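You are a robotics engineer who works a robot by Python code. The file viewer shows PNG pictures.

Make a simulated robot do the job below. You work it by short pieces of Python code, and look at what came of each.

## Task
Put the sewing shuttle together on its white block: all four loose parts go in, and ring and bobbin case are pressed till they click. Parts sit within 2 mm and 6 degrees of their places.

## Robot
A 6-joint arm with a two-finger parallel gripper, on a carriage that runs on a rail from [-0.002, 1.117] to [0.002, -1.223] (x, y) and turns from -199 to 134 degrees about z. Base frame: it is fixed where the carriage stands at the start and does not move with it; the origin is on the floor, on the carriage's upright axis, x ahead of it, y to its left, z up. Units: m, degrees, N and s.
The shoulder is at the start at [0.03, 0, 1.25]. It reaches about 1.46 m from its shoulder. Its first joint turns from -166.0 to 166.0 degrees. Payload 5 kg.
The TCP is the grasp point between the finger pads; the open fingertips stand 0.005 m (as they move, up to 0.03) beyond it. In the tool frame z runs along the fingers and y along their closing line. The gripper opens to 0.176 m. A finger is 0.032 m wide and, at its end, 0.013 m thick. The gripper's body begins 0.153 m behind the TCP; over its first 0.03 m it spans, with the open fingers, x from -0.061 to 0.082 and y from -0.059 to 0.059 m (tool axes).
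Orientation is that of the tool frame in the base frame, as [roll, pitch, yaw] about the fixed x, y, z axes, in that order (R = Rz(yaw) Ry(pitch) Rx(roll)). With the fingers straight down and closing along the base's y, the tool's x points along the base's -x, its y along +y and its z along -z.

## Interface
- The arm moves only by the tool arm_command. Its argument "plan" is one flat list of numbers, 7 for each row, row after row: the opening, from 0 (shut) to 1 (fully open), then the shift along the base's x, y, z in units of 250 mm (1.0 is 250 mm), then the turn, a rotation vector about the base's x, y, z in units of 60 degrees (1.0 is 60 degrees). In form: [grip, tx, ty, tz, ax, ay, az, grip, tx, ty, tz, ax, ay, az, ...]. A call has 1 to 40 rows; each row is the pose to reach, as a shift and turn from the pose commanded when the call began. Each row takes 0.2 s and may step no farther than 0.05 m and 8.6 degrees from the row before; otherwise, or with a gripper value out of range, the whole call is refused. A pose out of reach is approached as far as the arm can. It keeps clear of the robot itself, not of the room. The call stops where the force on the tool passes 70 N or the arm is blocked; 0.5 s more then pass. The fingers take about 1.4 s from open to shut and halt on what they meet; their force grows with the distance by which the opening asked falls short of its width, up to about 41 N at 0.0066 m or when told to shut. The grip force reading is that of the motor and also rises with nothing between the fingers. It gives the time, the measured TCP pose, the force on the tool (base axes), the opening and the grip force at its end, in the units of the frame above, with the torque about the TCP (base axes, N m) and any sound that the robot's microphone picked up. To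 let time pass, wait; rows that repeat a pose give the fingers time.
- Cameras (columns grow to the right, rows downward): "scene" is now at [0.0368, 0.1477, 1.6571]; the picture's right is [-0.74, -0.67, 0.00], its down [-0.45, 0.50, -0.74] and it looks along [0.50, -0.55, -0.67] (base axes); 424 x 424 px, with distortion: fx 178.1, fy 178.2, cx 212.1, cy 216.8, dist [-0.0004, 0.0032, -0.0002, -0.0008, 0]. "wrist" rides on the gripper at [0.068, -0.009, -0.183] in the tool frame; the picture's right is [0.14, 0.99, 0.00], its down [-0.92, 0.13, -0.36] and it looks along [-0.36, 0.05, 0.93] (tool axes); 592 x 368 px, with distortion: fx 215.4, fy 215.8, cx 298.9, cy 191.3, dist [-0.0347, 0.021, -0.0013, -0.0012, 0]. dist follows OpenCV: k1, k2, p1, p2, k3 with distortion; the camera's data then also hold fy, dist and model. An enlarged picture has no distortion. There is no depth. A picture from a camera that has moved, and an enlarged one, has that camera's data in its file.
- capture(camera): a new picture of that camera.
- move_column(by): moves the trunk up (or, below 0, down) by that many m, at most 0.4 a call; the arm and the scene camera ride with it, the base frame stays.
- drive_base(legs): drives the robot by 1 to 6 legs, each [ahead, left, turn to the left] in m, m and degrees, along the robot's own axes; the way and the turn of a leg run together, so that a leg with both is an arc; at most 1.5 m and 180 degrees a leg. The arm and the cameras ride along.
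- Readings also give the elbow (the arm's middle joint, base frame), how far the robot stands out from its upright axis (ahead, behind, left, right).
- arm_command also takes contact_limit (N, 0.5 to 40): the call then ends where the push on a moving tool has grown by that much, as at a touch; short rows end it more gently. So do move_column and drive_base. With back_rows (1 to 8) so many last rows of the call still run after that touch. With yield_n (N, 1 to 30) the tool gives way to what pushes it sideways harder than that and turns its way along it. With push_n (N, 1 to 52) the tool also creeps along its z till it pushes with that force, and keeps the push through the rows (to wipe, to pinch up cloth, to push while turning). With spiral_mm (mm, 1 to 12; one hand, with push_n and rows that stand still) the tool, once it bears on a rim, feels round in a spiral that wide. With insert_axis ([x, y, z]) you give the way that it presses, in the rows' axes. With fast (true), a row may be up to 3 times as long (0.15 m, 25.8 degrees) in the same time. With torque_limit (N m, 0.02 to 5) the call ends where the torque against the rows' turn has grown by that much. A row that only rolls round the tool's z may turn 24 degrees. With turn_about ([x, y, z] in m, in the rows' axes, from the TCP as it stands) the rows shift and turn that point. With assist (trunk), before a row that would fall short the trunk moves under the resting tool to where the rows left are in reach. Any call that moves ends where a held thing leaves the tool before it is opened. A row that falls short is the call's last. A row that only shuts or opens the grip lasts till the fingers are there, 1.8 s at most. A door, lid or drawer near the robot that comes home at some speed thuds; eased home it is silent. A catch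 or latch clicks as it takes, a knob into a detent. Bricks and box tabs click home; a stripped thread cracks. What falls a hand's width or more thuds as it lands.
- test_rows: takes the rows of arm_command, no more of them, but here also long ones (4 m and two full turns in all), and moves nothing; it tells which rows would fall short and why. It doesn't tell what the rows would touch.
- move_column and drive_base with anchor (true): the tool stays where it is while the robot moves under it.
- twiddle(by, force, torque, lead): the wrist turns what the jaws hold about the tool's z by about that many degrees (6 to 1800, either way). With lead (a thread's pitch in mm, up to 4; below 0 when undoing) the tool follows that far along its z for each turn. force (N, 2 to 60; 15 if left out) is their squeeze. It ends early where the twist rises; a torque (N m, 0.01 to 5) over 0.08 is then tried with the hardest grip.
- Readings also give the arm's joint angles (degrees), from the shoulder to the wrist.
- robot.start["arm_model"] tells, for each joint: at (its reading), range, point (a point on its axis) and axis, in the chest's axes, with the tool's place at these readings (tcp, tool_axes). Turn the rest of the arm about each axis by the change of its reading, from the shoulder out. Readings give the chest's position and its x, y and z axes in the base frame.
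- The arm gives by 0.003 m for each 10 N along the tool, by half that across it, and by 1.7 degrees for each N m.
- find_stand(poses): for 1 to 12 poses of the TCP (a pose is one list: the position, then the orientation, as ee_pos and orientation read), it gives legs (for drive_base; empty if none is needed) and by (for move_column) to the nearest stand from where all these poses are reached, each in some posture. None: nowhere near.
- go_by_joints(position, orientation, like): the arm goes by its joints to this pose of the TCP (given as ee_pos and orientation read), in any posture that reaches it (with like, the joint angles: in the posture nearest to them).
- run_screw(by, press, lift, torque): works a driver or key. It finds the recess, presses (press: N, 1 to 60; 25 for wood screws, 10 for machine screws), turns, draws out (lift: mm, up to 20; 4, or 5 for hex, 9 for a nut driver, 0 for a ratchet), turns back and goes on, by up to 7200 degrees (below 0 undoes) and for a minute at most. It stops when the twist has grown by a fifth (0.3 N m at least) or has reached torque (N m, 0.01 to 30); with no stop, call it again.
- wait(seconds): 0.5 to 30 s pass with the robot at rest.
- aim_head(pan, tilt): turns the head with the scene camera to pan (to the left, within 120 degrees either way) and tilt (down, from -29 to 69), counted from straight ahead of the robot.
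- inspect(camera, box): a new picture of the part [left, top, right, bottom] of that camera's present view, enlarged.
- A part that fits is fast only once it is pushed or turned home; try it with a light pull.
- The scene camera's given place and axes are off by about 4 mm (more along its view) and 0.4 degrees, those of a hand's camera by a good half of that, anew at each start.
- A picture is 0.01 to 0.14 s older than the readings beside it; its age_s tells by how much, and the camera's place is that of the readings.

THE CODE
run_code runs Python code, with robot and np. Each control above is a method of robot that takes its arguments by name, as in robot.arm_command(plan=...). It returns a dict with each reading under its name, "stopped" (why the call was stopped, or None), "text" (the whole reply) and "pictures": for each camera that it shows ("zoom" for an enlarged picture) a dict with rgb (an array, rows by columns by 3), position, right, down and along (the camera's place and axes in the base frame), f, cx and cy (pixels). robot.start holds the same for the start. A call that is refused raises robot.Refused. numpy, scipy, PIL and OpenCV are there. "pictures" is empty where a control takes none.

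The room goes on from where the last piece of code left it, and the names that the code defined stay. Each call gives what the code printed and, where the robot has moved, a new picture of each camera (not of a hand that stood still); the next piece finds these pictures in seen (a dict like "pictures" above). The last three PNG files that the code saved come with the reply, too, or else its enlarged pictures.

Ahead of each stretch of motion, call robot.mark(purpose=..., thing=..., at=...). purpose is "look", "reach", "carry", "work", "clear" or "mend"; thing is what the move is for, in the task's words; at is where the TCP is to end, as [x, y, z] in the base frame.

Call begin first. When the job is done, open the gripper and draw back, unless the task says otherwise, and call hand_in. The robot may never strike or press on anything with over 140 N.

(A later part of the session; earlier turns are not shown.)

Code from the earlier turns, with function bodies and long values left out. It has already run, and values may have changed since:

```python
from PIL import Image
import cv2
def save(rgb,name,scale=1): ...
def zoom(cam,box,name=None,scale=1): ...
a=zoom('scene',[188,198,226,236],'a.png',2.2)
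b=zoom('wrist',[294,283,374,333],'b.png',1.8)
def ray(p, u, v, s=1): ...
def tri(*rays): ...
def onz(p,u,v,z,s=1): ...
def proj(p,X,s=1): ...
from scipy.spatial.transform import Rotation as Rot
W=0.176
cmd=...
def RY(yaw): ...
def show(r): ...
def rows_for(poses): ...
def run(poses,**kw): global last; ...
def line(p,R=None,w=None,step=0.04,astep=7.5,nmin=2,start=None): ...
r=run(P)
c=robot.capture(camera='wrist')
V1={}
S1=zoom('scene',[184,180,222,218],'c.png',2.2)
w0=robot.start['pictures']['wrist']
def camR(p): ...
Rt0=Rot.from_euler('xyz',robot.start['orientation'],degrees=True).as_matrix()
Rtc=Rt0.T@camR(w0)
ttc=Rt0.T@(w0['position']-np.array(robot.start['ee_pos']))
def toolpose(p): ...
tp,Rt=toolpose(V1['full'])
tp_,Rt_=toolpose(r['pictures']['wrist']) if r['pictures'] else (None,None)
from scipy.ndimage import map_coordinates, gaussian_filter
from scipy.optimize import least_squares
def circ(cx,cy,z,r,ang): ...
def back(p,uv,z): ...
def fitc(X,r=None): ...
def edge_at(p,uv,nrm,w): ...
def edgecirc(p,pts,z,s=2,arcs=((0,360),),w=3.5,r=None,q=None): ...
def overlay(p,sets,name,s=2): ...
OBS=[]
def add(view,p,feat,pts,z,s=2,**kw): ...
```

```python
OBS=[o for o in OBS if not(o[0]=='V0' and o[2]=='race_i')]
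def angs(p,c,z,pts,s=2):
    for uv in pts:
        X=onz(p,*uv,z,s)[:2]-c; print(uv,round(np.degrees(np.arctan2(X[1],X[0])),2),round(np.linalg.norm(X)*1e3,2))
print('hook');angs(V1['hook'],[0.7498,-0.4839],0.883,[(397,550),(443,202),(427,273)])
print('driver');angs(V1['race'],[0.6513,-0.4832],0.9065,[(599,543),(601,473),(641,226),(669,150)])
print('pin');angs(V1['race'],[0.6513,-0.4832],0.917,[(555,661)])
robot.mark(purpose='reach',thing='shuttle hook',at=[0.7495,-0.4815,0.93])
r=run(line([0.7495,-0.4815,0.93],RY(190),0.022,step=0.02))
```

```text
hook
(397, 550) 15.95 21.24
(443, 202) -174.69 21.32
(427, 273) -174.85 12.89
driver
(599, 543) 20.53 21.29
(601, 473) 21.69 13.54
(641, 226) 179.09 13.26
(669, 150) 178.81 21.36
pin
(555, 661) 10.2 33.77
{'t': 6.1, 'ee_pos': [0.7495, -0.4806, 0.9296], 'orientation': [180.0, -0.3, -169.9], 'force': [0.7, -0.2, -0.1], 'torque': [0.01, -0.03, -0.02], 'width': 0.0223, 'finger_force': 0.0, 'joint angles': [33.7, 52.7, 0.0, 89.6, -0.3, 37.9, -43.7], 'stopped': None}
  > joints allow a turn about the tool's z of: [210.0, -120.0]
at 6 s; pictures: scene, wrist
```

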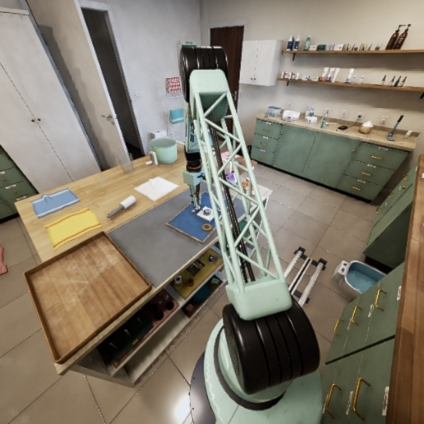

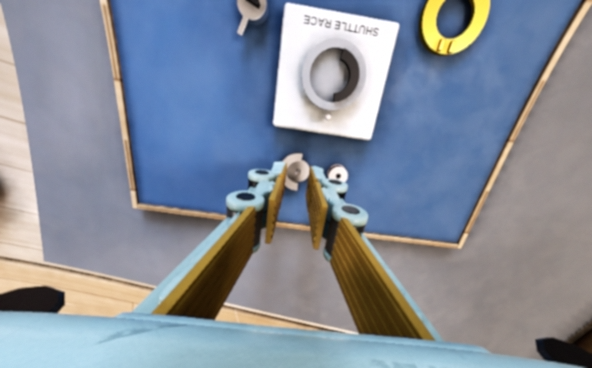

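```python
V2={}
V2['hook']=zoom('wrist',[256,142,354,202],'a.png',2)
V2['race']=zoom('wrist',[285,32,383,126],'b.png',2)
V2['ring']=zoom('wrist',[405,0,503,60])
S2=zoom('scene',[186,192,216,222],'c.png',2.2)
tp,Rt=toolpose(V2['hook']); print(tp,Rot.from_matrix(Rt).as_euler('xyz',degrees=True))
print(seen['wrist']['position'],V2['hook']['position'],S2['position'])
```

```text
[ 0.7504 -0.4819  0.9306] [-179.9323   -0.1773 -170.001 ]
[ 0.6867 -0.5027  1.1149] [ 0.6867 -0.5027  1.1149] [0.0367 0.1477 1.6572]
at 6 s; pictures: a.png, b.png, c.png
```

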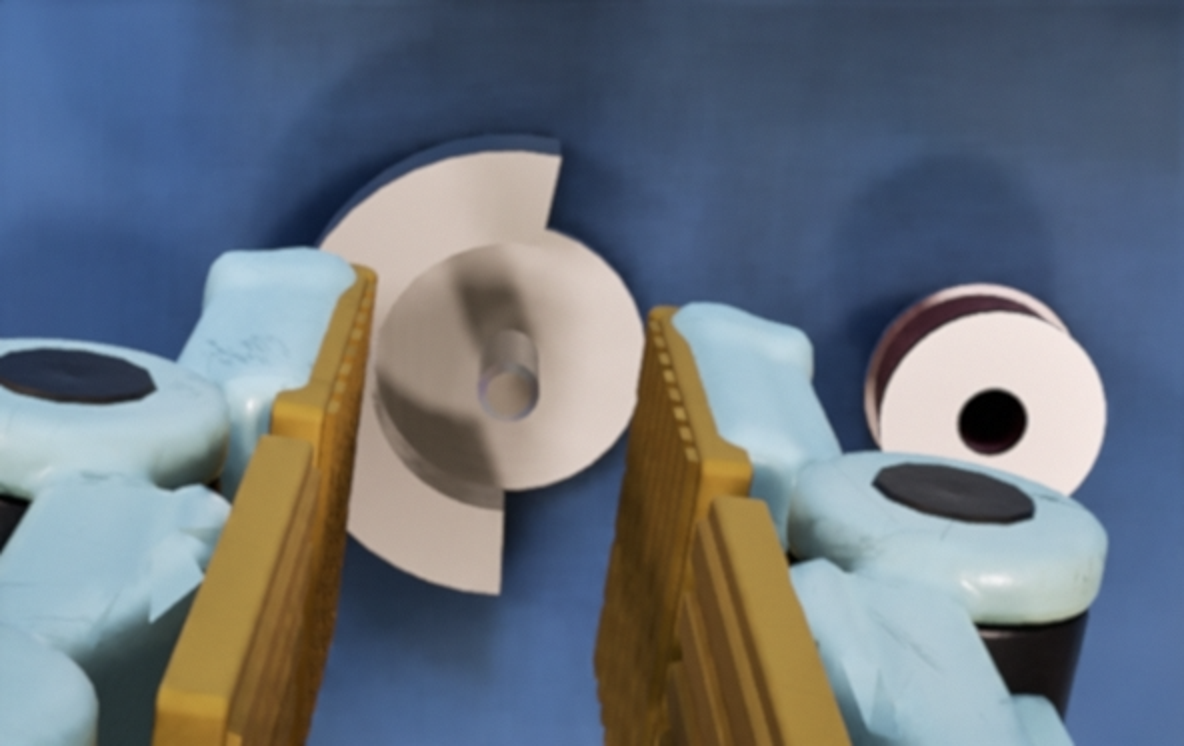

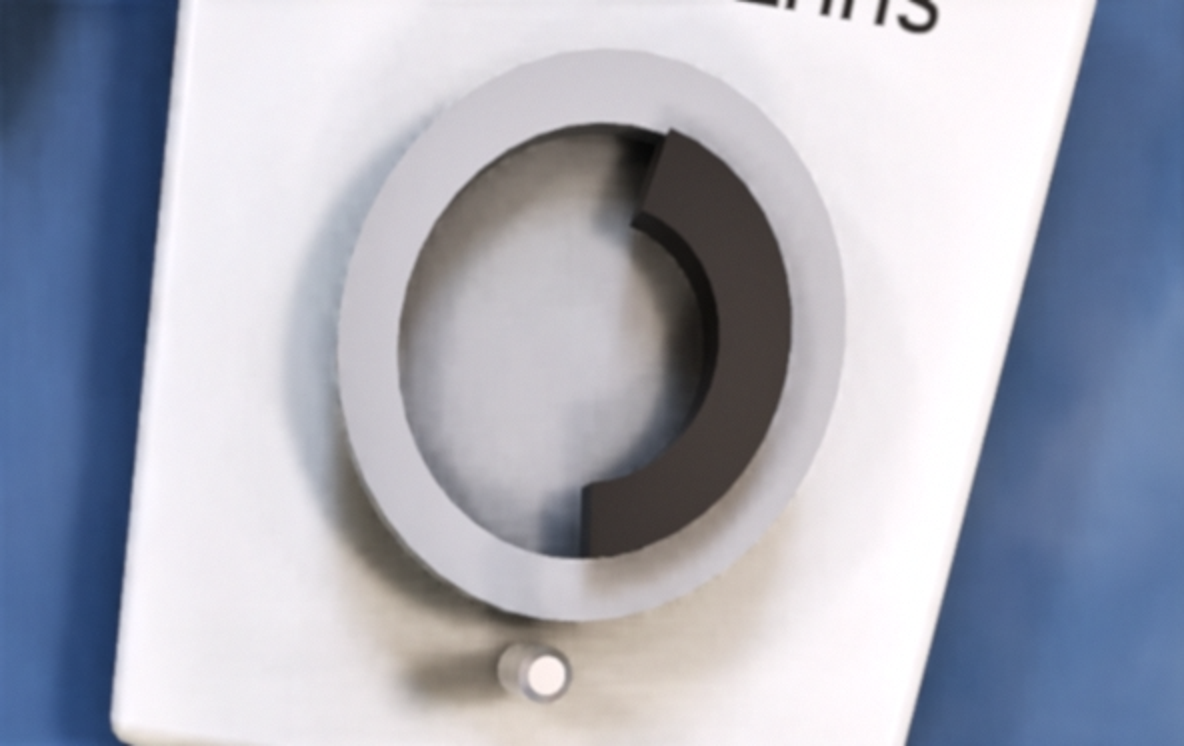

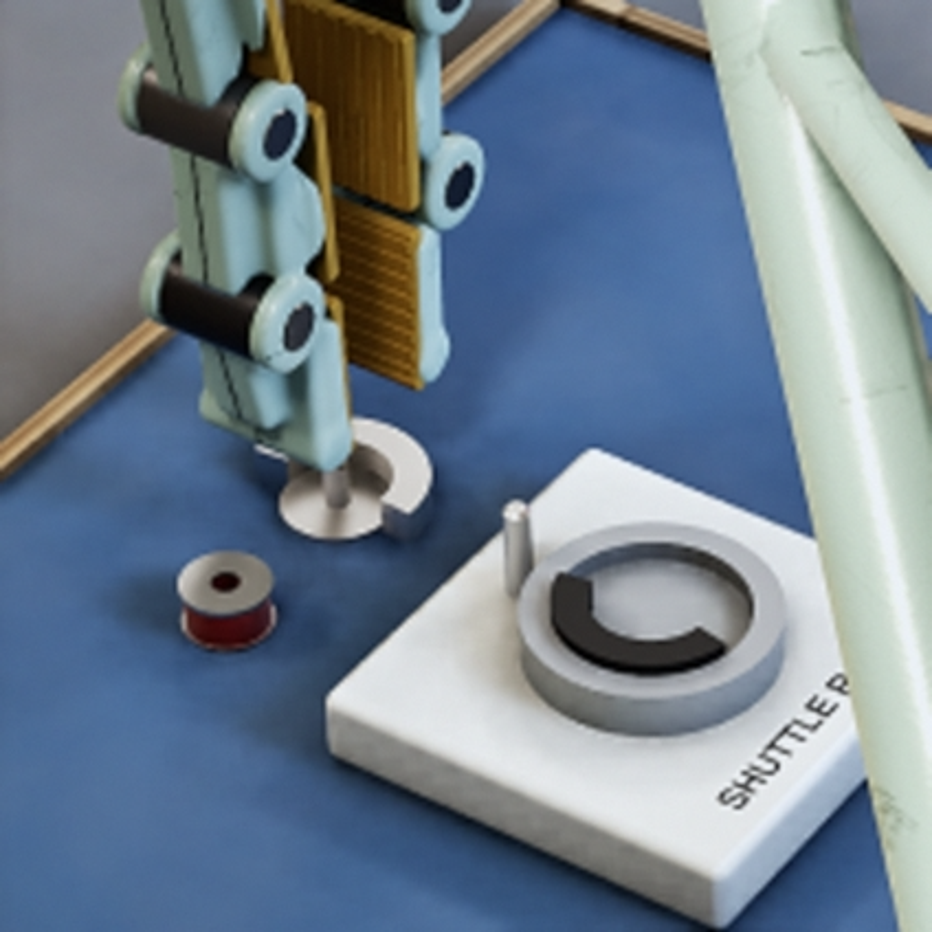

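```python
add('V2',V2['race'],'race_o',[(610,48),(338,340),(580,621),(845,330)],0.906,arcs=((-110,60),(70,220)))
add('V2',V2['race'],'race_i',[(605,124),(399,340),(580,559),(450,195)],0.906,arcs=((-175,15),))
add('V2',V2['hook'],'bob_o',[(1000,311),(880,420),(1106,410),(1075,492)],0.886,arcs=((60,270),))
add('V2',V2['hook'],'bob_i',[(993,389),(958,421),(993,455),(1028,421)],0.886)
add('V2',V2['hook'],'hook_o',[(520,150),(330,240),(490,594),(360,543)],0.882,arcs=((-170,-130),(-25,10)))
add('V2',V2['hook'],'hook_b',[(570,234),(644,340),(520,490)],0.875,arcs=((20,80),(110,175)))
add('V2',V2['ring'],'ring_i',None,0.882,q=[0.5704,-0.396,0.0164],w=6)
add('V2',V2['ring'],'ring_o',None,0.882,q=[0.5704,-0.396,0.0282],arcs=((-150,-20),(30,170)),w=6)
OBS=[o for o in OBS if not(o[0] in('S','V1') and o[2]=='race_i')]
add('V1',V1['race'],'race_i',[(605,139),(412,340),(595,543),(790,335)],0.906,arcs=((-175,15),))
add('S',a,'race_i',[(385,330),(552,333),(468,280),(468,386)],0.905,2.2,arcs=((-175,15),(70,170)))
add('S',a,'hook_b',[(171,251),(217,280),(185,270),(250,272)],0.874,2.2,arcs=((30,170),))
add('S',a,'hook_o',[(160,201),(220,180),(294,225),(285,252)],0.881,2.2,arcs=((-170,10),))
PTS=[] # view,pic,name,uv,s
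def pt(view,p,name,u,v,s=2): PTS.append((view,p,name,np.array([(u+.5)/s-.5,(v+.5)/s-.5])))
pt('V0',b,'pin',461,640,1.8);pt('V1',V1['race'],'pin',555,661);pt('S',a,'pin',359,254,2.2);pt('V2',V2['race'],'pin',547,674);pt('S',S2,'pin',516,508,2.2)
pt('V0',b,'drv_i1',472,463,1.8);pt('V1',V1['race'],'drv_i1',644,224);pt('S',S2,'drv_i1',699,626,2.2);pt('V2',V2['race'],'drv_i1',643,210)
pt('V1',V1['race'],'drv_o1',669,150);pt('S',S2,'drv_o1',726,645,2.2);pt('V2',V2['race'],'drv_o1',672,128)
pt('V0',b,'drv_o2',473,568,1.8);pt('V1',V1['race'],'drv_o2',599,543);pt('S',S2,'drv_o2',559,571,2.2);pt('V2',V2['race'],'drv_o2',590,556)
pt('S',a,'stud',217,215,2.2);pt('V1',V1['hook'],'stud',402,389);pt('V2',V2['hook'],'stud',508,394);pt('S',S1,'stud',315,657,2.2)
pt('S',a,'hend1',153,207,2.2);pt('V1',V1['hook'],'hend1',397,550);pt('V2',V2['hook'],'hend1',500,595)
pt('S',S2,'hend2',409,514,2.2);pt('V1',V1['hook'],'hend2',443,202);pt('V2',V2['hook'],'hend2',562,155)
FING=[('V1',V1['fing'],[(385,124),(372,305),(839,187),(804,365)]),]
CIRC={'race':[0.6513,-0.481,0.906],'ring':[0.5704,-0.394,0.882],'bob':[0.7387,-0.439,0.886],'hook':[0.7498,-0.482,0.882],'hookb':[0.7498,-0.482,0.875]}
RAD={'race_o':('race',0.028),'race_i':('race',0.0214),'ring_o':('ring',0.028),'ring_i':('ring',0.0165),'bob_o':('bob',0.0103),'bob_i':('bob',0.0031),'hook_o':('hook',0.021),'hook_b':('hookb',0.013)}
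def adj(p,e):
    Rc=camR(p); q=dict(p); R2=Rc@Rot.from_rotvec(e[3:]).as_matrix()
    q['position']=p['position']+Rc@e[:3]; q['right'],q['down'],q['along']=R2.T; return q
def bundle(verbose=True):
    global EW,ES,EV,SOL
    views=sorted({o[0] for o in OBS+PTS if o[0]!='S'})
    par={'ew':np.zeros(6),'es':np.zeros(6)}
    for v in views: par['v'+v]=np.zeros(6)
    for k,x in CIRC.items(): par['c'+k]=np.array(x,float)
    for k,x in RAD.items(): par['r'+k]=np.array([x[1]])
    for n in sorted({o[2] for o in PTS}): par['p'+n]=tri(*[ray(o[1],*o[3]) for o in PTS if o[2]==n])[0]
    par['fing']=np.array([0.0155,0.036,0.021])
    keys=list(par); sz=np.cumsum([0]+[len(par[k]) for k in keys])
    def un(x): return {k:x[sz[i]:sz[i+1]]*1e-3 for i,k in enumerate(keys)}
    def res(x):
        P=un(x); out=[]; cache={}
        def cam(v,p):
            if id(p) not in cache: cache[id(p)]=adj(p,P['es'] if v=='S' else P['ew']+P['v'+v])
            return cache[id(p)]
        for v,p,f,e in OBS:
            if f not in RAD: continue
            c=P['c'+RAD[f][0]];q=cam(v,p);X=back(q,e,c[2])
            out.append((np.linalg.norm(X[:,:2]-c[:2],axis=1)-P['r'+f][0])*min(p['f'],1200)/np.linalg.norm(c-p['position'])/1.0)
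        for v,p,n,uv in PTS: out.append((proj(cam(v,p),P['p'+n])[0]-uv)/(0.7*max(1,p['f']/1200)))
        for v,p,uvs in FING:
            tp,Rt=toolpose(p);fx,fy,fz=P['fing']
            X=np.array([[fx,-fy,fz],[-fx,-fy,fz],[fx,fy,fz],[-fx,fy,fz]])@Rt.T+tp
            out.append((proj(adj(p,P['ew']),X,2)-np.array(uvs)).ravel()/2)
        out.append(P['ew']/np.r_[[0.0015]*2,0.0025,[0.003]*3]);out.append(P['es']/np.r_[[0.003]*2,0.005,[0.005]*3])
        for v in views: out.append(P['v'+v]/np.r_[[0.0003]*3,[0.0005]*3])
        return np.concatenate(out)
    s=least_squares(res,np.concatenate([par[k] for k in keys])*1e3,loss='soft_l1')
    SOL=un(s.x); sd=un(np.sqrt(np.diag(np.linalg.pinv(s.jac.T@s.jac))))
    EW,ES=SOL['ew'],SOL['es']
    if verbose:
        print('cost',s.cost,len(s.fun))
        for k in keys: print(k,np.round(SOL[k]*1e3,2),'+-',np.round(sd[k]*1e3,2))
bundle()
```

```text
V2 race_o [ 0.652  -0.4818  0.0279] 79 0.027
V2 race_i [ 0.652  -0.4818  0.0213] 48 0.016
V2 bob_o [ 0.7398 -0.4393  0.0104] 46 0.013
V2 bob_i [ 0.7398 -0.4393  0.0032] 90 0.011
V2 hook_o [ 0.7509 -0.4825  0.0214] 19 0.012
V2 hook_b [ 0.7509 -0.4826  0.0132] 29 0.013
V2 ring_i [ 0.5708 -0.3964  0.0165] 57 0.141
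V2 ring_o [ 0.5708 -0.3959  0.0287] 40 0.133
V1 race_i [ 0.6513 -0.4832  0.0212] 48 0.017
S race_i [ 0.6512 -0.4778  0.0214] 72 0.085
S hook_b [ 0.7532 -0.4831  0.013 ] 34 0.042
S hook_o [ 0.7534 -0.483   0.0213] 39 0.051
cost 232.381716565618 1624
ew [ 3.19 -1.24 20.35  3.46 -6.02 -2.74] +- [0.57 2.11 9.09 0.96 2.12 2.44]
es [-3.91  1.65  9.12 -9.22  0.53 -9.23] +- [4.02 3.39 5.79 4.23 2.78 3.49]
vV0 [-0.02 -0.13  0.15  0.09 -0.11 -3.34] +- [0.3  0.34 0.35 0.51 0.51 1.64]
vV1 [ 2.52  0.09 -0.3  -3.65 -1.77 -0.07] +- [1.02 0.28 0.29 2.17 2.56 0.5 ]
vV2 [-0.62 -0.01  0.12  1.47  3.99  7.28] +- [0.99 0.27 0.29 2.22 2.58 0.81]
crace [ 656.07 -477.65  885.37] +- [3.84 1.24 8.56]
cring [ 575.8  -391.52  863.26] +- [3.78 1.2  8.48]
cbob [ 743.9  -435.8   866.86] +- [3.89 1.42 8.7 ]
chook [ 754.5  -478.84  864.3 ] +- [3.96 1.43 8.89]
chookb [ 754.47 -479.02  857.31] +- [3.95 1.43 8.83]
rrace_o [28.04] +- [0.06]
rrace_i [21.37] +- [0.05]
rring_o [28.24] +- [0.05]
rring_i [16.28] +- [0.04]
rbob_o [10.35] +- [0.04]
rbob_i [3.13] +- [0.02]
rhook_o [21.2] +- [0.11]
rhook_b [13.03] +- [0.11]
pdrv_i1 [ 642.51 -477.37  888.14] +- [3.84 1.23 8.56]
pdrv_o1 [ 634.83 -477.33  888.86] +- [3.84 1.23 8.57]
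pdrv_o2 [ 675.99 -470.42  888.23] +- [3.85 1.27 8.57]
phend1 [ 774.9  -473.21  864.31] +- [4.01 1.46 8.92]
phend2 [ 733.08 -480.84  865.08] +- [3.92 1.38 8.83]
ppin [ 689.45 -471.65  896.53] +- [3.85 1.27 8.58]
pstud [ 754.26 -479.    869.41] +- [3.95 1.42 8.84]
fing [14.12 33.24 23.58] +- [0.91 2.12 7.1 ]
at 6 s; pictures: none, as the robot has not moved
```

```python
OBS=[o for o in OBS if not(o[0]=='V2' and o[2].startswith('ring'))]
CMD={'V1':(np.array([0.725,-0.482,0.985]),RY(190)),'V2':(np.array([0.7495,-0.4815,0.93]),RY(190)),'V0':(np.array(robot.start['ee_pos']),Rot.from_matrix(Rt0))}
tnom=np.array([0.068,-0.009,-0.183])
def wcam(p,tp,Rt,ew):
    q=dict(p); Rc=Rt@Rtc@Rot.from_rotvec(ew[3:]).as_matrix()
    q['position']=tp+Rt@(tnom+Rtc@ew[:3]); q['right'],q['down'],q['along']=Rc.T; return q
def tool_of(v,e): return CMD[v][0]+e[:3],(Rot.from_rotvec(e[3:])*CMD[v][1]).as_matrix()
# finger corner observations: view, pic, kind, corner signs, uv, scale
FO=[('V1',V1['fing'],'w',(1,-1),(385,124),2),('V1',V1['fing'],'w',(-1,-1),(372,305),2),('V1',V1['fing'],'w',(1,1),(839,187),2),('V1',V1['fing'],'w',(-1,1),(804,365),2),
    ('V1',S1,'s',(1,-1),(494,432),2.2),('V1',S1,'s',(-1,-1),(396,391),2.2),
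    ('V2',V2['hook'],'w',(1,-1),(377,269),2),('V2',V2['hook'],'w',(1,1),(649,307),2),('V2',V2['hook'],'w',(-1,1),(593,660),2),('V2',S2,'s',(1,-1),(419,390),2.2)]
OPEN={'V1':0.0715,'V2':0.0222}
def bundle(verbose=True):
    global EW,ES,SOL
    views=sorted({o[0] for o in OBS+PTS if o[0]!='S'})
    pic={o[0]:o[1] for o in OBS+PTS}
    par={'ew':np.zeros(6),'es':np.zeros(6)}
    for v in views: par['v'+v]=np.zeros(6)
    for k,x in CIRC.items(): par['c'+k]=np.array(x,float)
    for k,x in RAD.items(): par['r'+k]=np.array([x[1]])
    for n in sorted({o[2] for o in PTS}): par['p'+n]=tri(*[ray(o[1],*o[3]) for o in PTS if o[2]==n])[0]
    par['fx']=np.array([0.0155])
    for v in OPEN: par['f'+v]=np.array([OPEN[v]/2,0.023])
    keys=list(par); sz=np.cumsum([0]+[len(par[k]) for k in keys])
    def un(x): return {k:x[sz[i]:sz[i+1]]*1e-3 for i,k in enumerate(keys)}
    def rob(x): return np.sign(x)*np.sqrt(2*(np.sqrt(1+x*x)-1))
    def res(x):
        P=un(x); out=[]; cache={}
        T={v:tool_of(v,P['v'+v]) for v in views}
        def cam(v,p):
            if id(p) not in cache: cache[id(p)]=adj(p,P['es']) if v=='S' else wcam(p,*T[v],P['ew'])
            return cache[id(p)]
        for v,p,f,e in OBS:
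            if f not in RAD: continue
            c=P['c'+RAD[f][0]];q=cam(v,p);X=back(q,e,c[2])
            out.append(rob((np.linalg.norm(X[:,:2]-c[:2],axis=1)-P['r'+f][0])*min(p['f'],1200)/np.linalg.norm(c-p['position'])/1.5))
        for v,p,n,uv in PTS: out.append(rob((proj(cam(v,p),P['p'+n])[0]-uv)/(0.8*max(1,p['f']/1200))))
        for v,p,k,sg,uv,s in FO:
            tp,Rt=T[v];X=Rt@np.array([sg[0]*P['fx'][0],sg[1]*P['f'+v][0],P['f'+v][1]])+tp
            out.append(rob((proj(cam(v if k=='w' else 'S',p),X,s)[0]-np.array(uv))/s/max(1,p['f']/1200)))
        out.append(P['ew']/np.r_[[0.0015]*2,0.0025,[0.003]*3]);out.append(P['es']/np.r_[[0.003]*2,0.005,[0.005]*3])
        for v in OPEN: out.append([(P['f'+v][0]*2-OPEN[v])/0.001])
        for v in views: out.append(P['v'+v]/np.r_[[0.0006]*3,[0.002]*3])
        return np.concatenate(out)
    s=least_squares(res,np.concatenate([par[k] for k in keys])*1e3)
    SOL=un(s.x); sd=un(np.sqrt(np.diag(np.linalg.pinv(s.jac.T@s.jac))))
    EW,ES=SOL['ew'],SOL['es']
    if verbose:
        print('cost',s.cost,len(s.fun))
        for k in keys: print(k,np.round(SOL[k]*1e3,2),'+-',np.round(sd[k]*1e3,2))
bundle()
```

```text
cost 14.202675179952438 1541
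ew [ 1.68  0.9   1.14  2.85 -0.81  0.97] +- [0.44 0.87 2.   1.64 1.95 1.76]
es [ 0.75 -1.02  2.97 -1.43  0.28 -2.89] +- [2.31 2.47 2.65 2.42 2.01 2.87]
vV0 [-0.09 -0.04 -0.08 -0.92  0.57  0.5 ] +- [0.58 0.57 0.57 1.67 1.63 1.44]
vV1 [-0.3  -0.22 -0.32  0.03 -0.04 -0.33] +- [0.42 0.42 0.42 1.67 1.64 1.3 ]
vV2 [ 0.37  0.32  0.39  0.09  0.93 -1.  ] +- [0.44 0.43 0.43 1.8  1.72 1.36]
crace [ 650.46 -478.68  903.82] +- [0.53 0.45 2.25]
cring [ 570.35 -391.87  882.54] +- [0.58 0.53 2.24]
cbob [ 737.72 -437.2   886.66] +- [0.55 0.47 2.34]
chook [ 748.15 -480.05  884.24] +- [0.57 0.48 2.44]
chookb [ 748.15 -480.09  877.25] +- [0.57 0.5  2.4 ]
rrace_o [27.95] +- [0.07]
rrace_i [21.31] +- [0.06]
rring_o [28.09] +- [0.07]
rring_i [16.27] +- [0.05]
rbob_o [10.31] +- [0.04]
rbob_i [3.11] +- [0.03]
rhook_o [20.97] +- [0.12]
rhook_b [12.94] +- [0.14]
pdrv_i1 [ 636.95 -478.41  906.49] +- [0.54 0.46 2.28]
pdrv_o1 [ 629.23 -478.4   906.86] +- [0.56 0.47 2.36]
pdrv_o2 [ 670.31 -471.52  906.83] +- [0.54 0.46 2.3 ]
phend1 [ 768.24 -474.33  884.62] +- [0.73 0.5  2.66]
phend2 [ 727.   -481.88  884.62] +- [0.59 0.47 2.59]
ppin [ 683.71 -472.83  915.22] +- [0.53 0.45 2.31]
pstud [ 747.9  -480.07  889.32] +- [0.62 0.48 2.51]
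fx [15.64] +- [0.13]
fV1 [36.31 23.82] +- [0.24 2.35]
fV2 [11.17 23.53] +- [0.13 2.38]
at 6 s; pictures: none, as the robot has not moved
```

```python
def down(z0,z1,dz,p=None,R=None,g=None):
    p=cmd['p'] if p is None else p; R=cmd['R'] if R is None else R; g=cmd['g'] if g is None else g
    n=max(1,int(np.ceil(abs(z1-z0)/dz-1e-6)))
    return [(g,np.array([p[0],p[1],z0+(z1-z0)*i/n]),R) for i in range(1,n+1)]
robot.mark(purpose='reach',thing='shuttle hook',at=[0.7479,-0.4802,0.9065])
P=line([0.7479,-0.4802,0.9095],RY(190),0.013,step=0.007)
P+=down(0.9095,0.9065,0.0006,p=P[-1][1],g=P[-1][0])
r=run(P,contact_limit=3)
V3={}
V3['hook']=zoom('wrist',[256,146,354,206],'a.png',2)
V3['race']=zoom('wrist',[285,26,389,126])
S3=zoom('scene',[186,192,216,222],'c.png',2.2)
```

```text
{'t': 8.1, 'ee_pos': [0.7468, -0.481, 0.9091], 'orientation': [180.0, -0.2, -169.9], 'force': [-1.0, -0.3, 0.7], 'torque': [0.04, 0.0, -0.02], 'width': 0.0133, 'finger_force': 0.1, 'joint angles': [33.7, 54.0, 0.0, 90.0, -0.3, 36.2, -43.7], 'stopped': "stopped in row 7: the force on the tool changed by as much as was asked; the commanded pose now lies on the row's line, as far along as the tool got"}
  > joints allow a turn about the tool's z of: [210.0, -120.0]
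  > stopped in row 7: the force on the tool changed by as much as was asked; the commanded pose now lies on the row's line, as far along as the tool got
!! commanded pose unknown
at 8 s; pictures: scene, wrist, a.png, c.png
```

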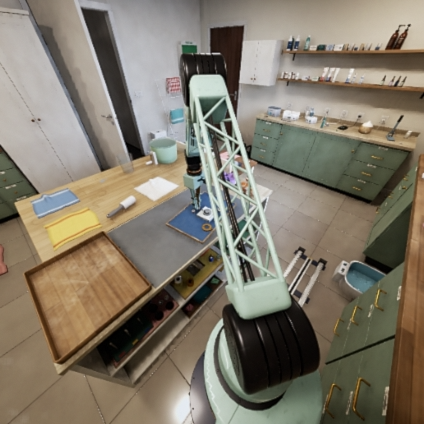

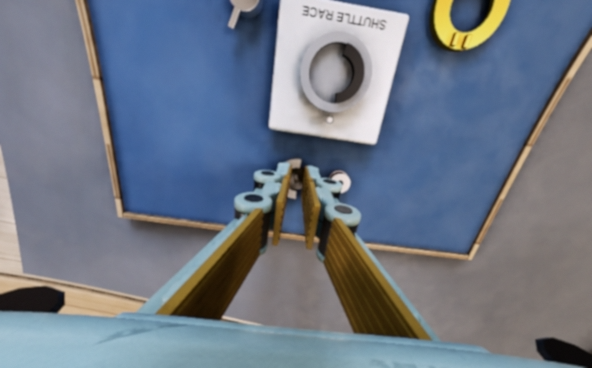

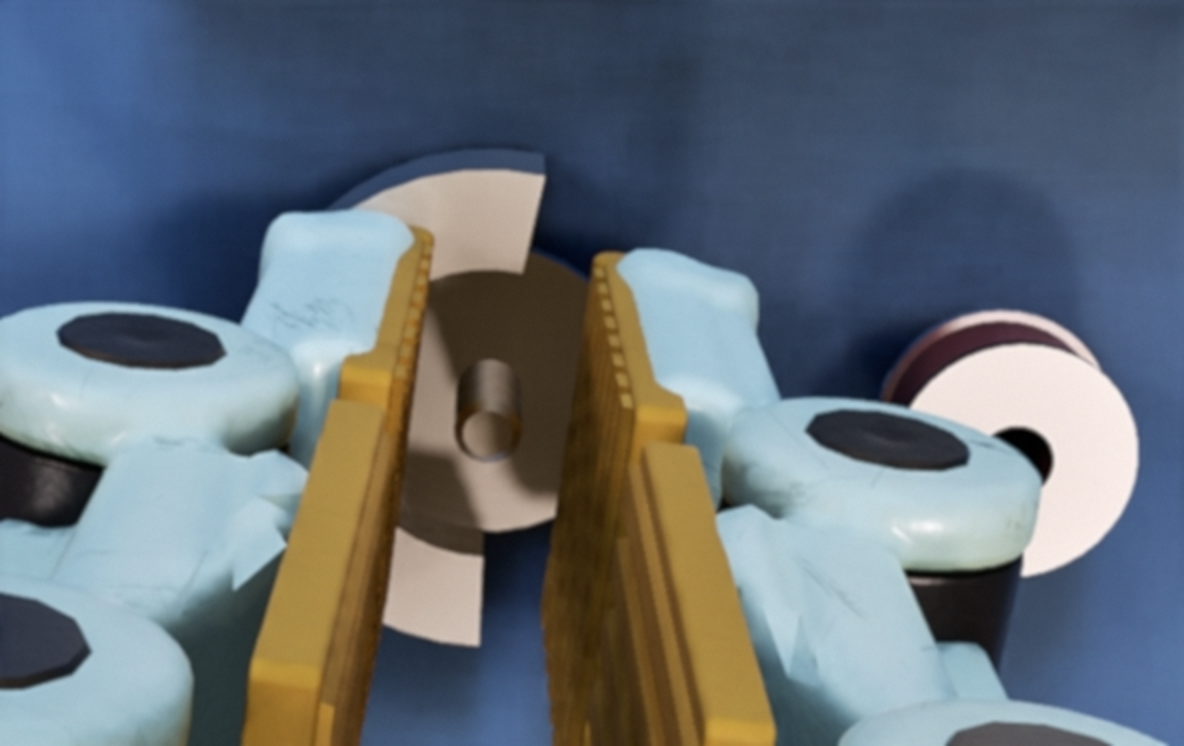

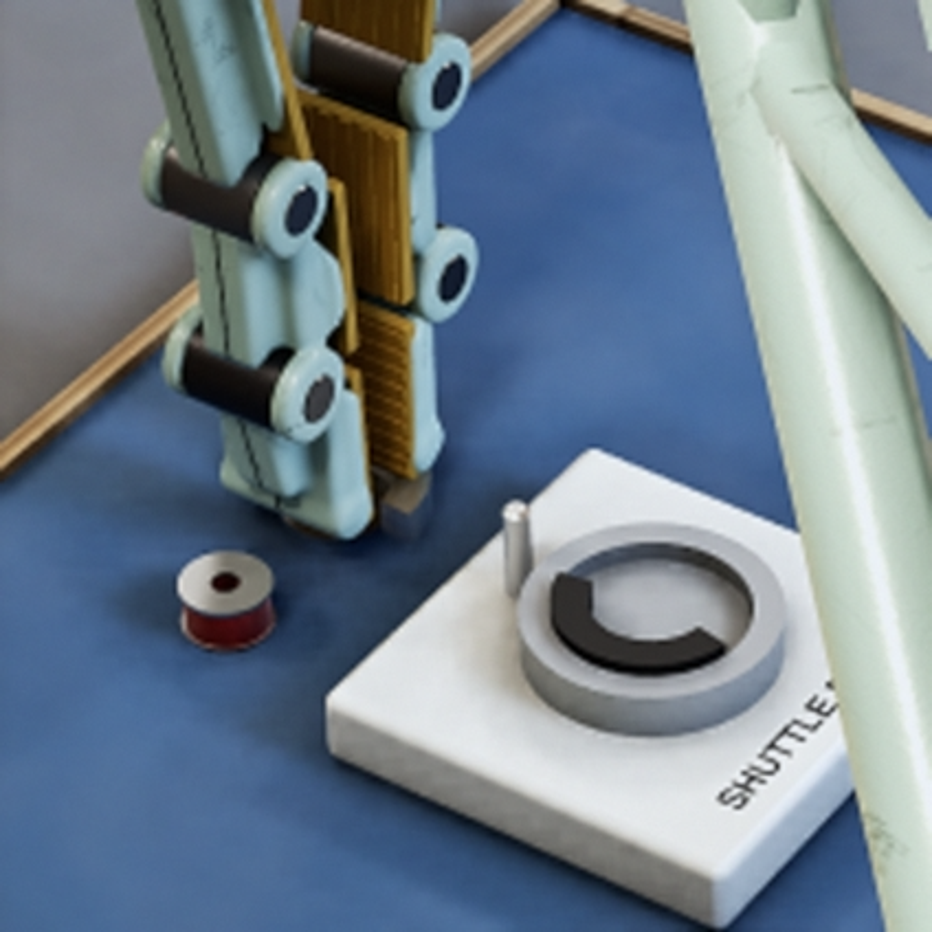

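```python
print([round(x[1][2],4) for x in P])
cmd['p'][2]=0.9087
def nominal(p,pos=None,R=None):
    return wcam(p,cmd['p'].copy() if pos is None else pos,(cmd['R'] if R is None else R).as_matrix(),EW)
def addauto(view,p,feat,arcs=((0,360),),w=7):
    c=SOL['c'+RAD[feat][0]]
    q,e,m=edgecirc(nominal(p,*CMD[view]),None,c[2],q=[c[0],c[1],SOL['r'+feat][0]],arcs=arcs,w=w)
    print(view,feat,np.round((q-np.r_[c[:2],SOL['r'+feat]])*1e3,2),len(e),round(m,3)); OBS.append((view,p,feat,e))
CMD['V3']=(cmd['p'].copy(),cmd['R'])
addauto('V3',V3['race'],'race_o',((-110,-10),(70,220)))
addauto('V3',V3['race'],'race_i',((-120,15),))
addauto('V3',V3['hook'],'bob_o',((40,130),(170,230)))
addauto('V3',V3['hook'],'hook_o',((-170,-140),(-5,10)))
pt('V3',V3['hook'],'hend1',480,647);pt('V3',V3['hook'],'hend2',546,175);pt('V3',V3['hook'],'stud',487,433)
FO+=[('V3',V3['hook'],'w',(1,-1),(435,231),2),('V3',V3['hook'],'w',(1,1),(593,253),2),('V3',V3['hook'],'w',(-1,1),(541,607),2),('V3',S3,'s',(1,-1),(413,480),2.2)]
OPEN['V3']=0.0131
bundle()
```

```text
[np.float64(0.9279), np.float64(0.9228), np.float64(0.9167), np.float64(0.9116), np.float64(0.9095), np.float64(0.9089), np.float64(0.9083), np.float64(0.9077), np.float64(0.9071), np.float64(0.9065)]
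V3 race_o [-0.06 -0.36 -0.12] 60 0.018
V3 race_i [-0.06 -0.43 -0.13] 34 0.02
V3 bob_o [-0.37 -0.42 -0.02] 36 0.015
V3 hook_o [-0.43 -0.19 -0.07] 12 0.019
cost 16.14111373311084 1704
ew [ 1.69  0.9   1.15  3.22 -0.94  1.3 ] +- [0.43 0.86 2.   1.6  1.89 1.71]
es [ 0.82 -0.99  3.09 -1.58  0.35 -3.07] +- [2.29 2.46 2.62 2.41 1.99 2.82]
vV0 [-0.12 -0.03 -0.08 -0.87  0.58  0.66] +- [0.58 0.57 0.57 1.66 1.62 1.42]
vV1 [-0.34 -0.28 -0.51 -0.01 -0.11 -0.08] +- [0.36 0.36 0.36 1.62 1.58 1.15]
vV2 [ 0.32  0.25  0.18  0.04  0.81 -0.75] +- [0.36 0.35 0.36 1.75 1.67 1.19]
vV3 [ 0.13  0.13  0.41 -0.    0.31 -0.58] +- [0.36 0.36 0.37 1.81 1.72 1.26]
crace [ 650.34 -478.78  903.55] +- [0.45 0.37 2.22]
cring [ 570.22 -391.95  882.3 ] +- [0.52 0.46 2.21]
cbob [ 737.62 -437.29  886.35] +- [0.45 0.39 2.31]
chook [ 748.05 -480.17  883.91] +- [0.47 0.4  2.4 ]
chookb [ 748.06 -480.2   876.94] +- [0.47 0.42 2.36]
rrace_o [27.96] +- [0.06]
rrace_i [21.32] +- [0.06]
rring_o [28.09] +- [0.07]
rring_i [16.27] +- [0.05]
rbob_o [10.31] +- [0.04]
rbob_i [3.11] +- [0.03]
rhook_o [20.97] +- [0.11]
rhook_b [12.94] +- [0.13]
pdrv_i1 [ 636.82 -478.51  906.22] +- [0.47 0.39 2.25]
pdrv_o1 [ 629.11 -478.49  906.6 ] +- [0.5  0.4  2.33]
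pdrv_o2 [ 670.19 -471.62  906.55] +- [0.46 0.39 2.27]
phend1 [ 768.15 -474.43  884.3 ] +- [0.65 0.41 2.61]
phend2 [ 726.92 -481.96  884.34] +- [0.5  0.38 2.55]
ppin [ 683.6  -472.92  914.93] +- [0.45 0.38 2.28]
pstud [ 747.84 -480.19  889.  ] +- [0.52 0.38 2.47]
fx [15.66] +- [0.11]
fV1 [36.34 24.02] +- [0.23 2.34]
fV2 [11.17 23.75] +- [0.12 2.35]
fV3 [ 6.53 23.05] +- [0.12 2.35]
at 8 s; pictures: none, as the robot has not moved
```

```python
r=run([(0,cmd['p'].copy(),cmd['R'])])
G=zoom('wrist',[256,146,354,206],'a.png',2)
if r['width']>0.002:
    robot.mark(purpose='carry',thing='shuttle hook',at=[0.6503,-0.4788,0.932])
    r=run(line([0.7479,-0.4802,0.957],step=0.02))
    G2=zoom('wrist',[256,146,354,206],'b.png',2)
    S4=zoom('scene',[186,188,216,218],'c.png',2.2)
```

```text
{'t': 8.9, 'ee_pos': [0.7468, -0.4809, 0.9089], 'orientation': [180.0, -0.2, -169.9], 'force': [-0.1, 0.6, 1.1], 'torque': [-0.02, 0.01, -0.02], 'width': 0.0056, 'finger_force': 37.9, 'joint angles': [33.7, 54.0, 0.0, 90.0, -0.3, 36.2, -43.6], 'stopped': None}
  > mean force: [-0.07, 0.14, 0.74]
  > joints allow a turn about the tool's z of: [210.0, -120.0]
{'t': 10.1, 'ee_pos': [0.7463, -0.4807, 0.9568], 'orientation': [180.0, -0.2, -169.9], 'force': [-0.1, 0.2, 0.4], 'torque': [-0.01, -0.02, -0.02], 'width': 0.0056, 'finger_force': 38.3, 'joint angles': [33.8, 50.8, 0.0, 89.9, -0.2, 39.4, -43.8], 'stopped': None}
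  > joints allow a turn about the tool's z of: [210.0, -120.0]
at 10 s; pictures: scene, wrist, a.png, b.png, c.png
```

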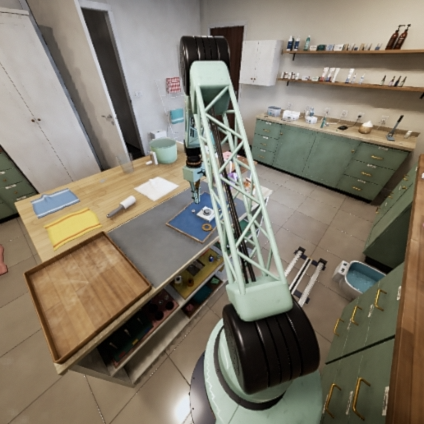

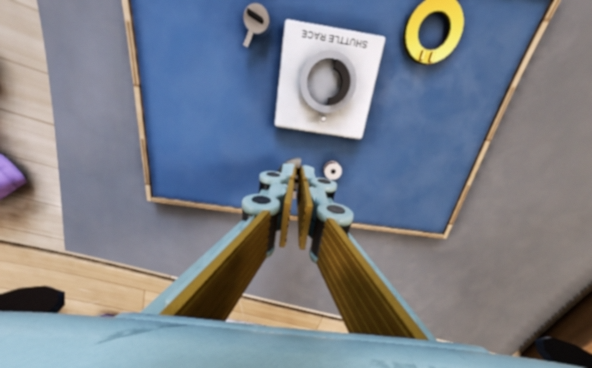

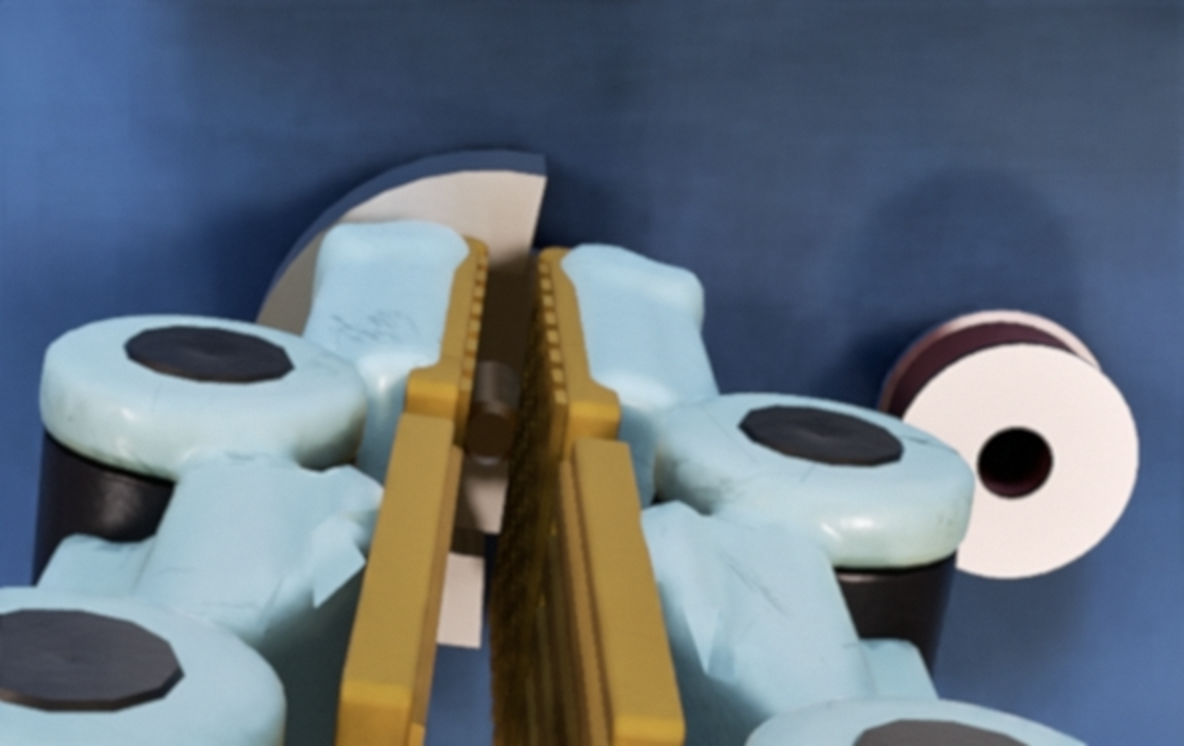

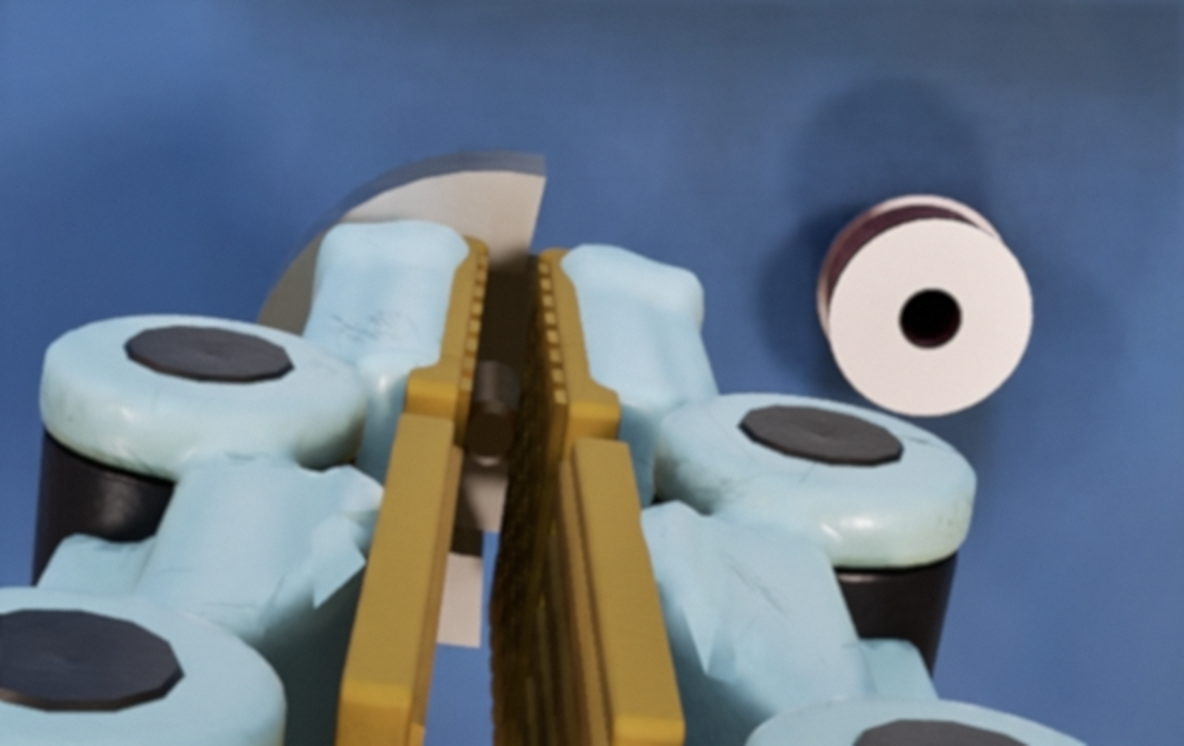

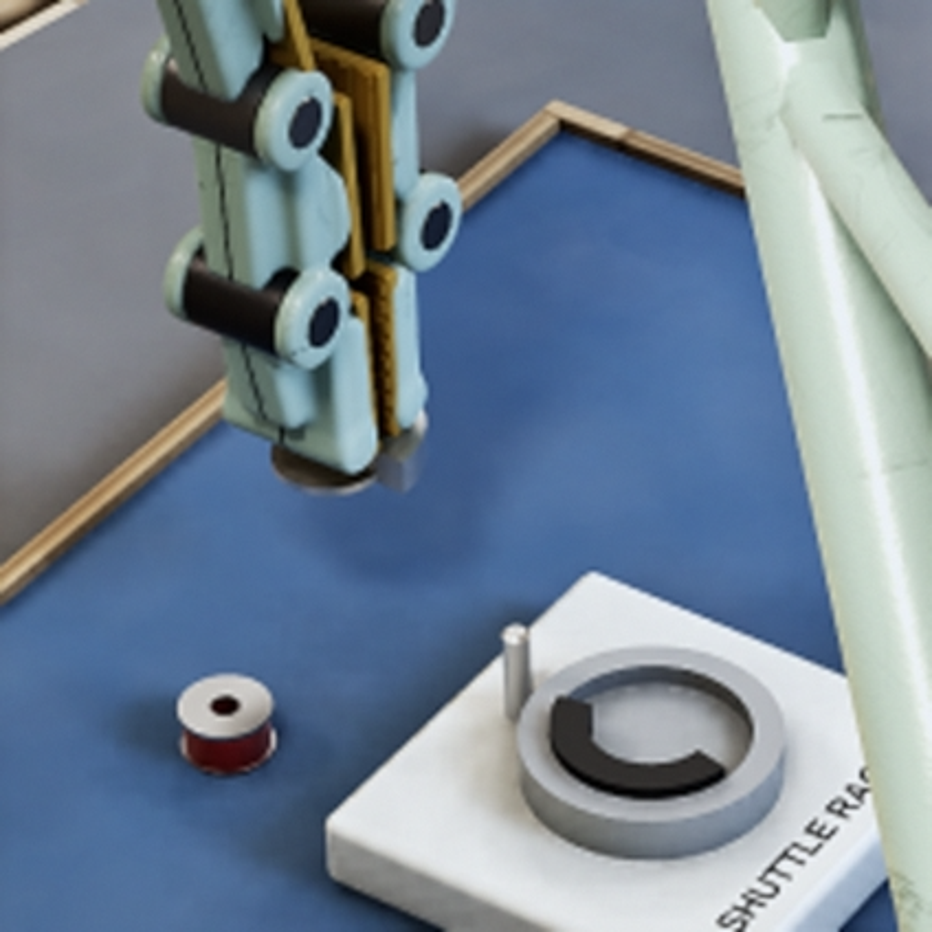

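```python
V4={'hook':G2}
V4['race']=zoom('wrist',[280,50,378,126])
V4['ring']=zoom('wrist',[390,2,488,68])
V4['case']=zoom('wrist',[208,0,306,60])
CMD['V4']=(cmd['p'].copy(),cmd['R'])
from scipy.interpolate import PchipInterpolator
def path(wps,step=0.035,astep=7.5,ease=True,n=None):
    # wps: list of (x,y,z,yaw,width); smooth monotone curve through them
    y0=Rot.from_matrix(cmd['R'].as_matrix()).as_euler('xyz',degrees=True)[2]
    y0+=360*round((wps[0][3]-y0)/360)
    Q=np.array([[*cmd['p'],y0,cmd['g']*W]]+[list(w) for w in wps],float)
    d=np.maximum(np.linalg.norm(np.diff(Q[:,:3],axis=0),axis=1)/step,np.abs(np.diff(Q[:,3]))/astep)
    S=np.r_[0,np.cumsum(d)]; f=PchipInterpolator(S,Q)
    n=n or int(np.ceil(S[-1]*1.1))+3
    v=np.minimum(np.minimum(np.arange(1,n+1),np.arange(n,0,-1))/3.0,1); s=np.cumsum(v)/v.sum()*S[-1]
    return [(q[4]/W,q[:3],RY(q[3])) for q in f(np.minimum(s,S[-1]))]
P=path([(0.657,-0.4789,0.955,189.4,0),(0.6503,-0.4788,0.9425,189.4,0)],step=0.025)
print(np.array([p[1] for p in P]))
r=run(P)
V5={'race':zoom('wrist',[250,140,348,232],'a.png',2)}
V5['hook']=zoom('wrist',[256,140,354,200],'b.png',2)
S5=zoom('scene',[192,196,222,226],'c.png',2.2)
```

```text
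[[ 0.7396 -0.4801  0.957 ]
 [ 0.7241 -0.4799  0.957 ]
 [ 0.7034 -0.4796  0.9568]
 [ 0.6858 -0.4793  0.9565]
 [ 0.6711 -0.4791  0.956 ]
 [ 0.659  -0.4789  0.9552]
 [ 0.6527 -0.4788  0.949 ]
 [ 0.6503 -0.4788  0.9425]]
{'t': 12.1, 'ee_pos': [0.6494, -0.4798, 0.9435], 'orientation': [179.7, -0.2, -170.4], 'force': [0.5, -0.1, -0.3], 'torque': [-0.02, -0.02, 0.01], 'width': 0.0056, 'finger_force': 38.1, 'joint angles': [37.7, 47.3, 0.0, 102.1, 0.0, 31.0, -47.3], 'stopped': None}
  > joints allow a turn about the tool's z of: [220.0, -120.0]
at 12 s; pictures: scene, wrist, a.png, b.png, c.png
```

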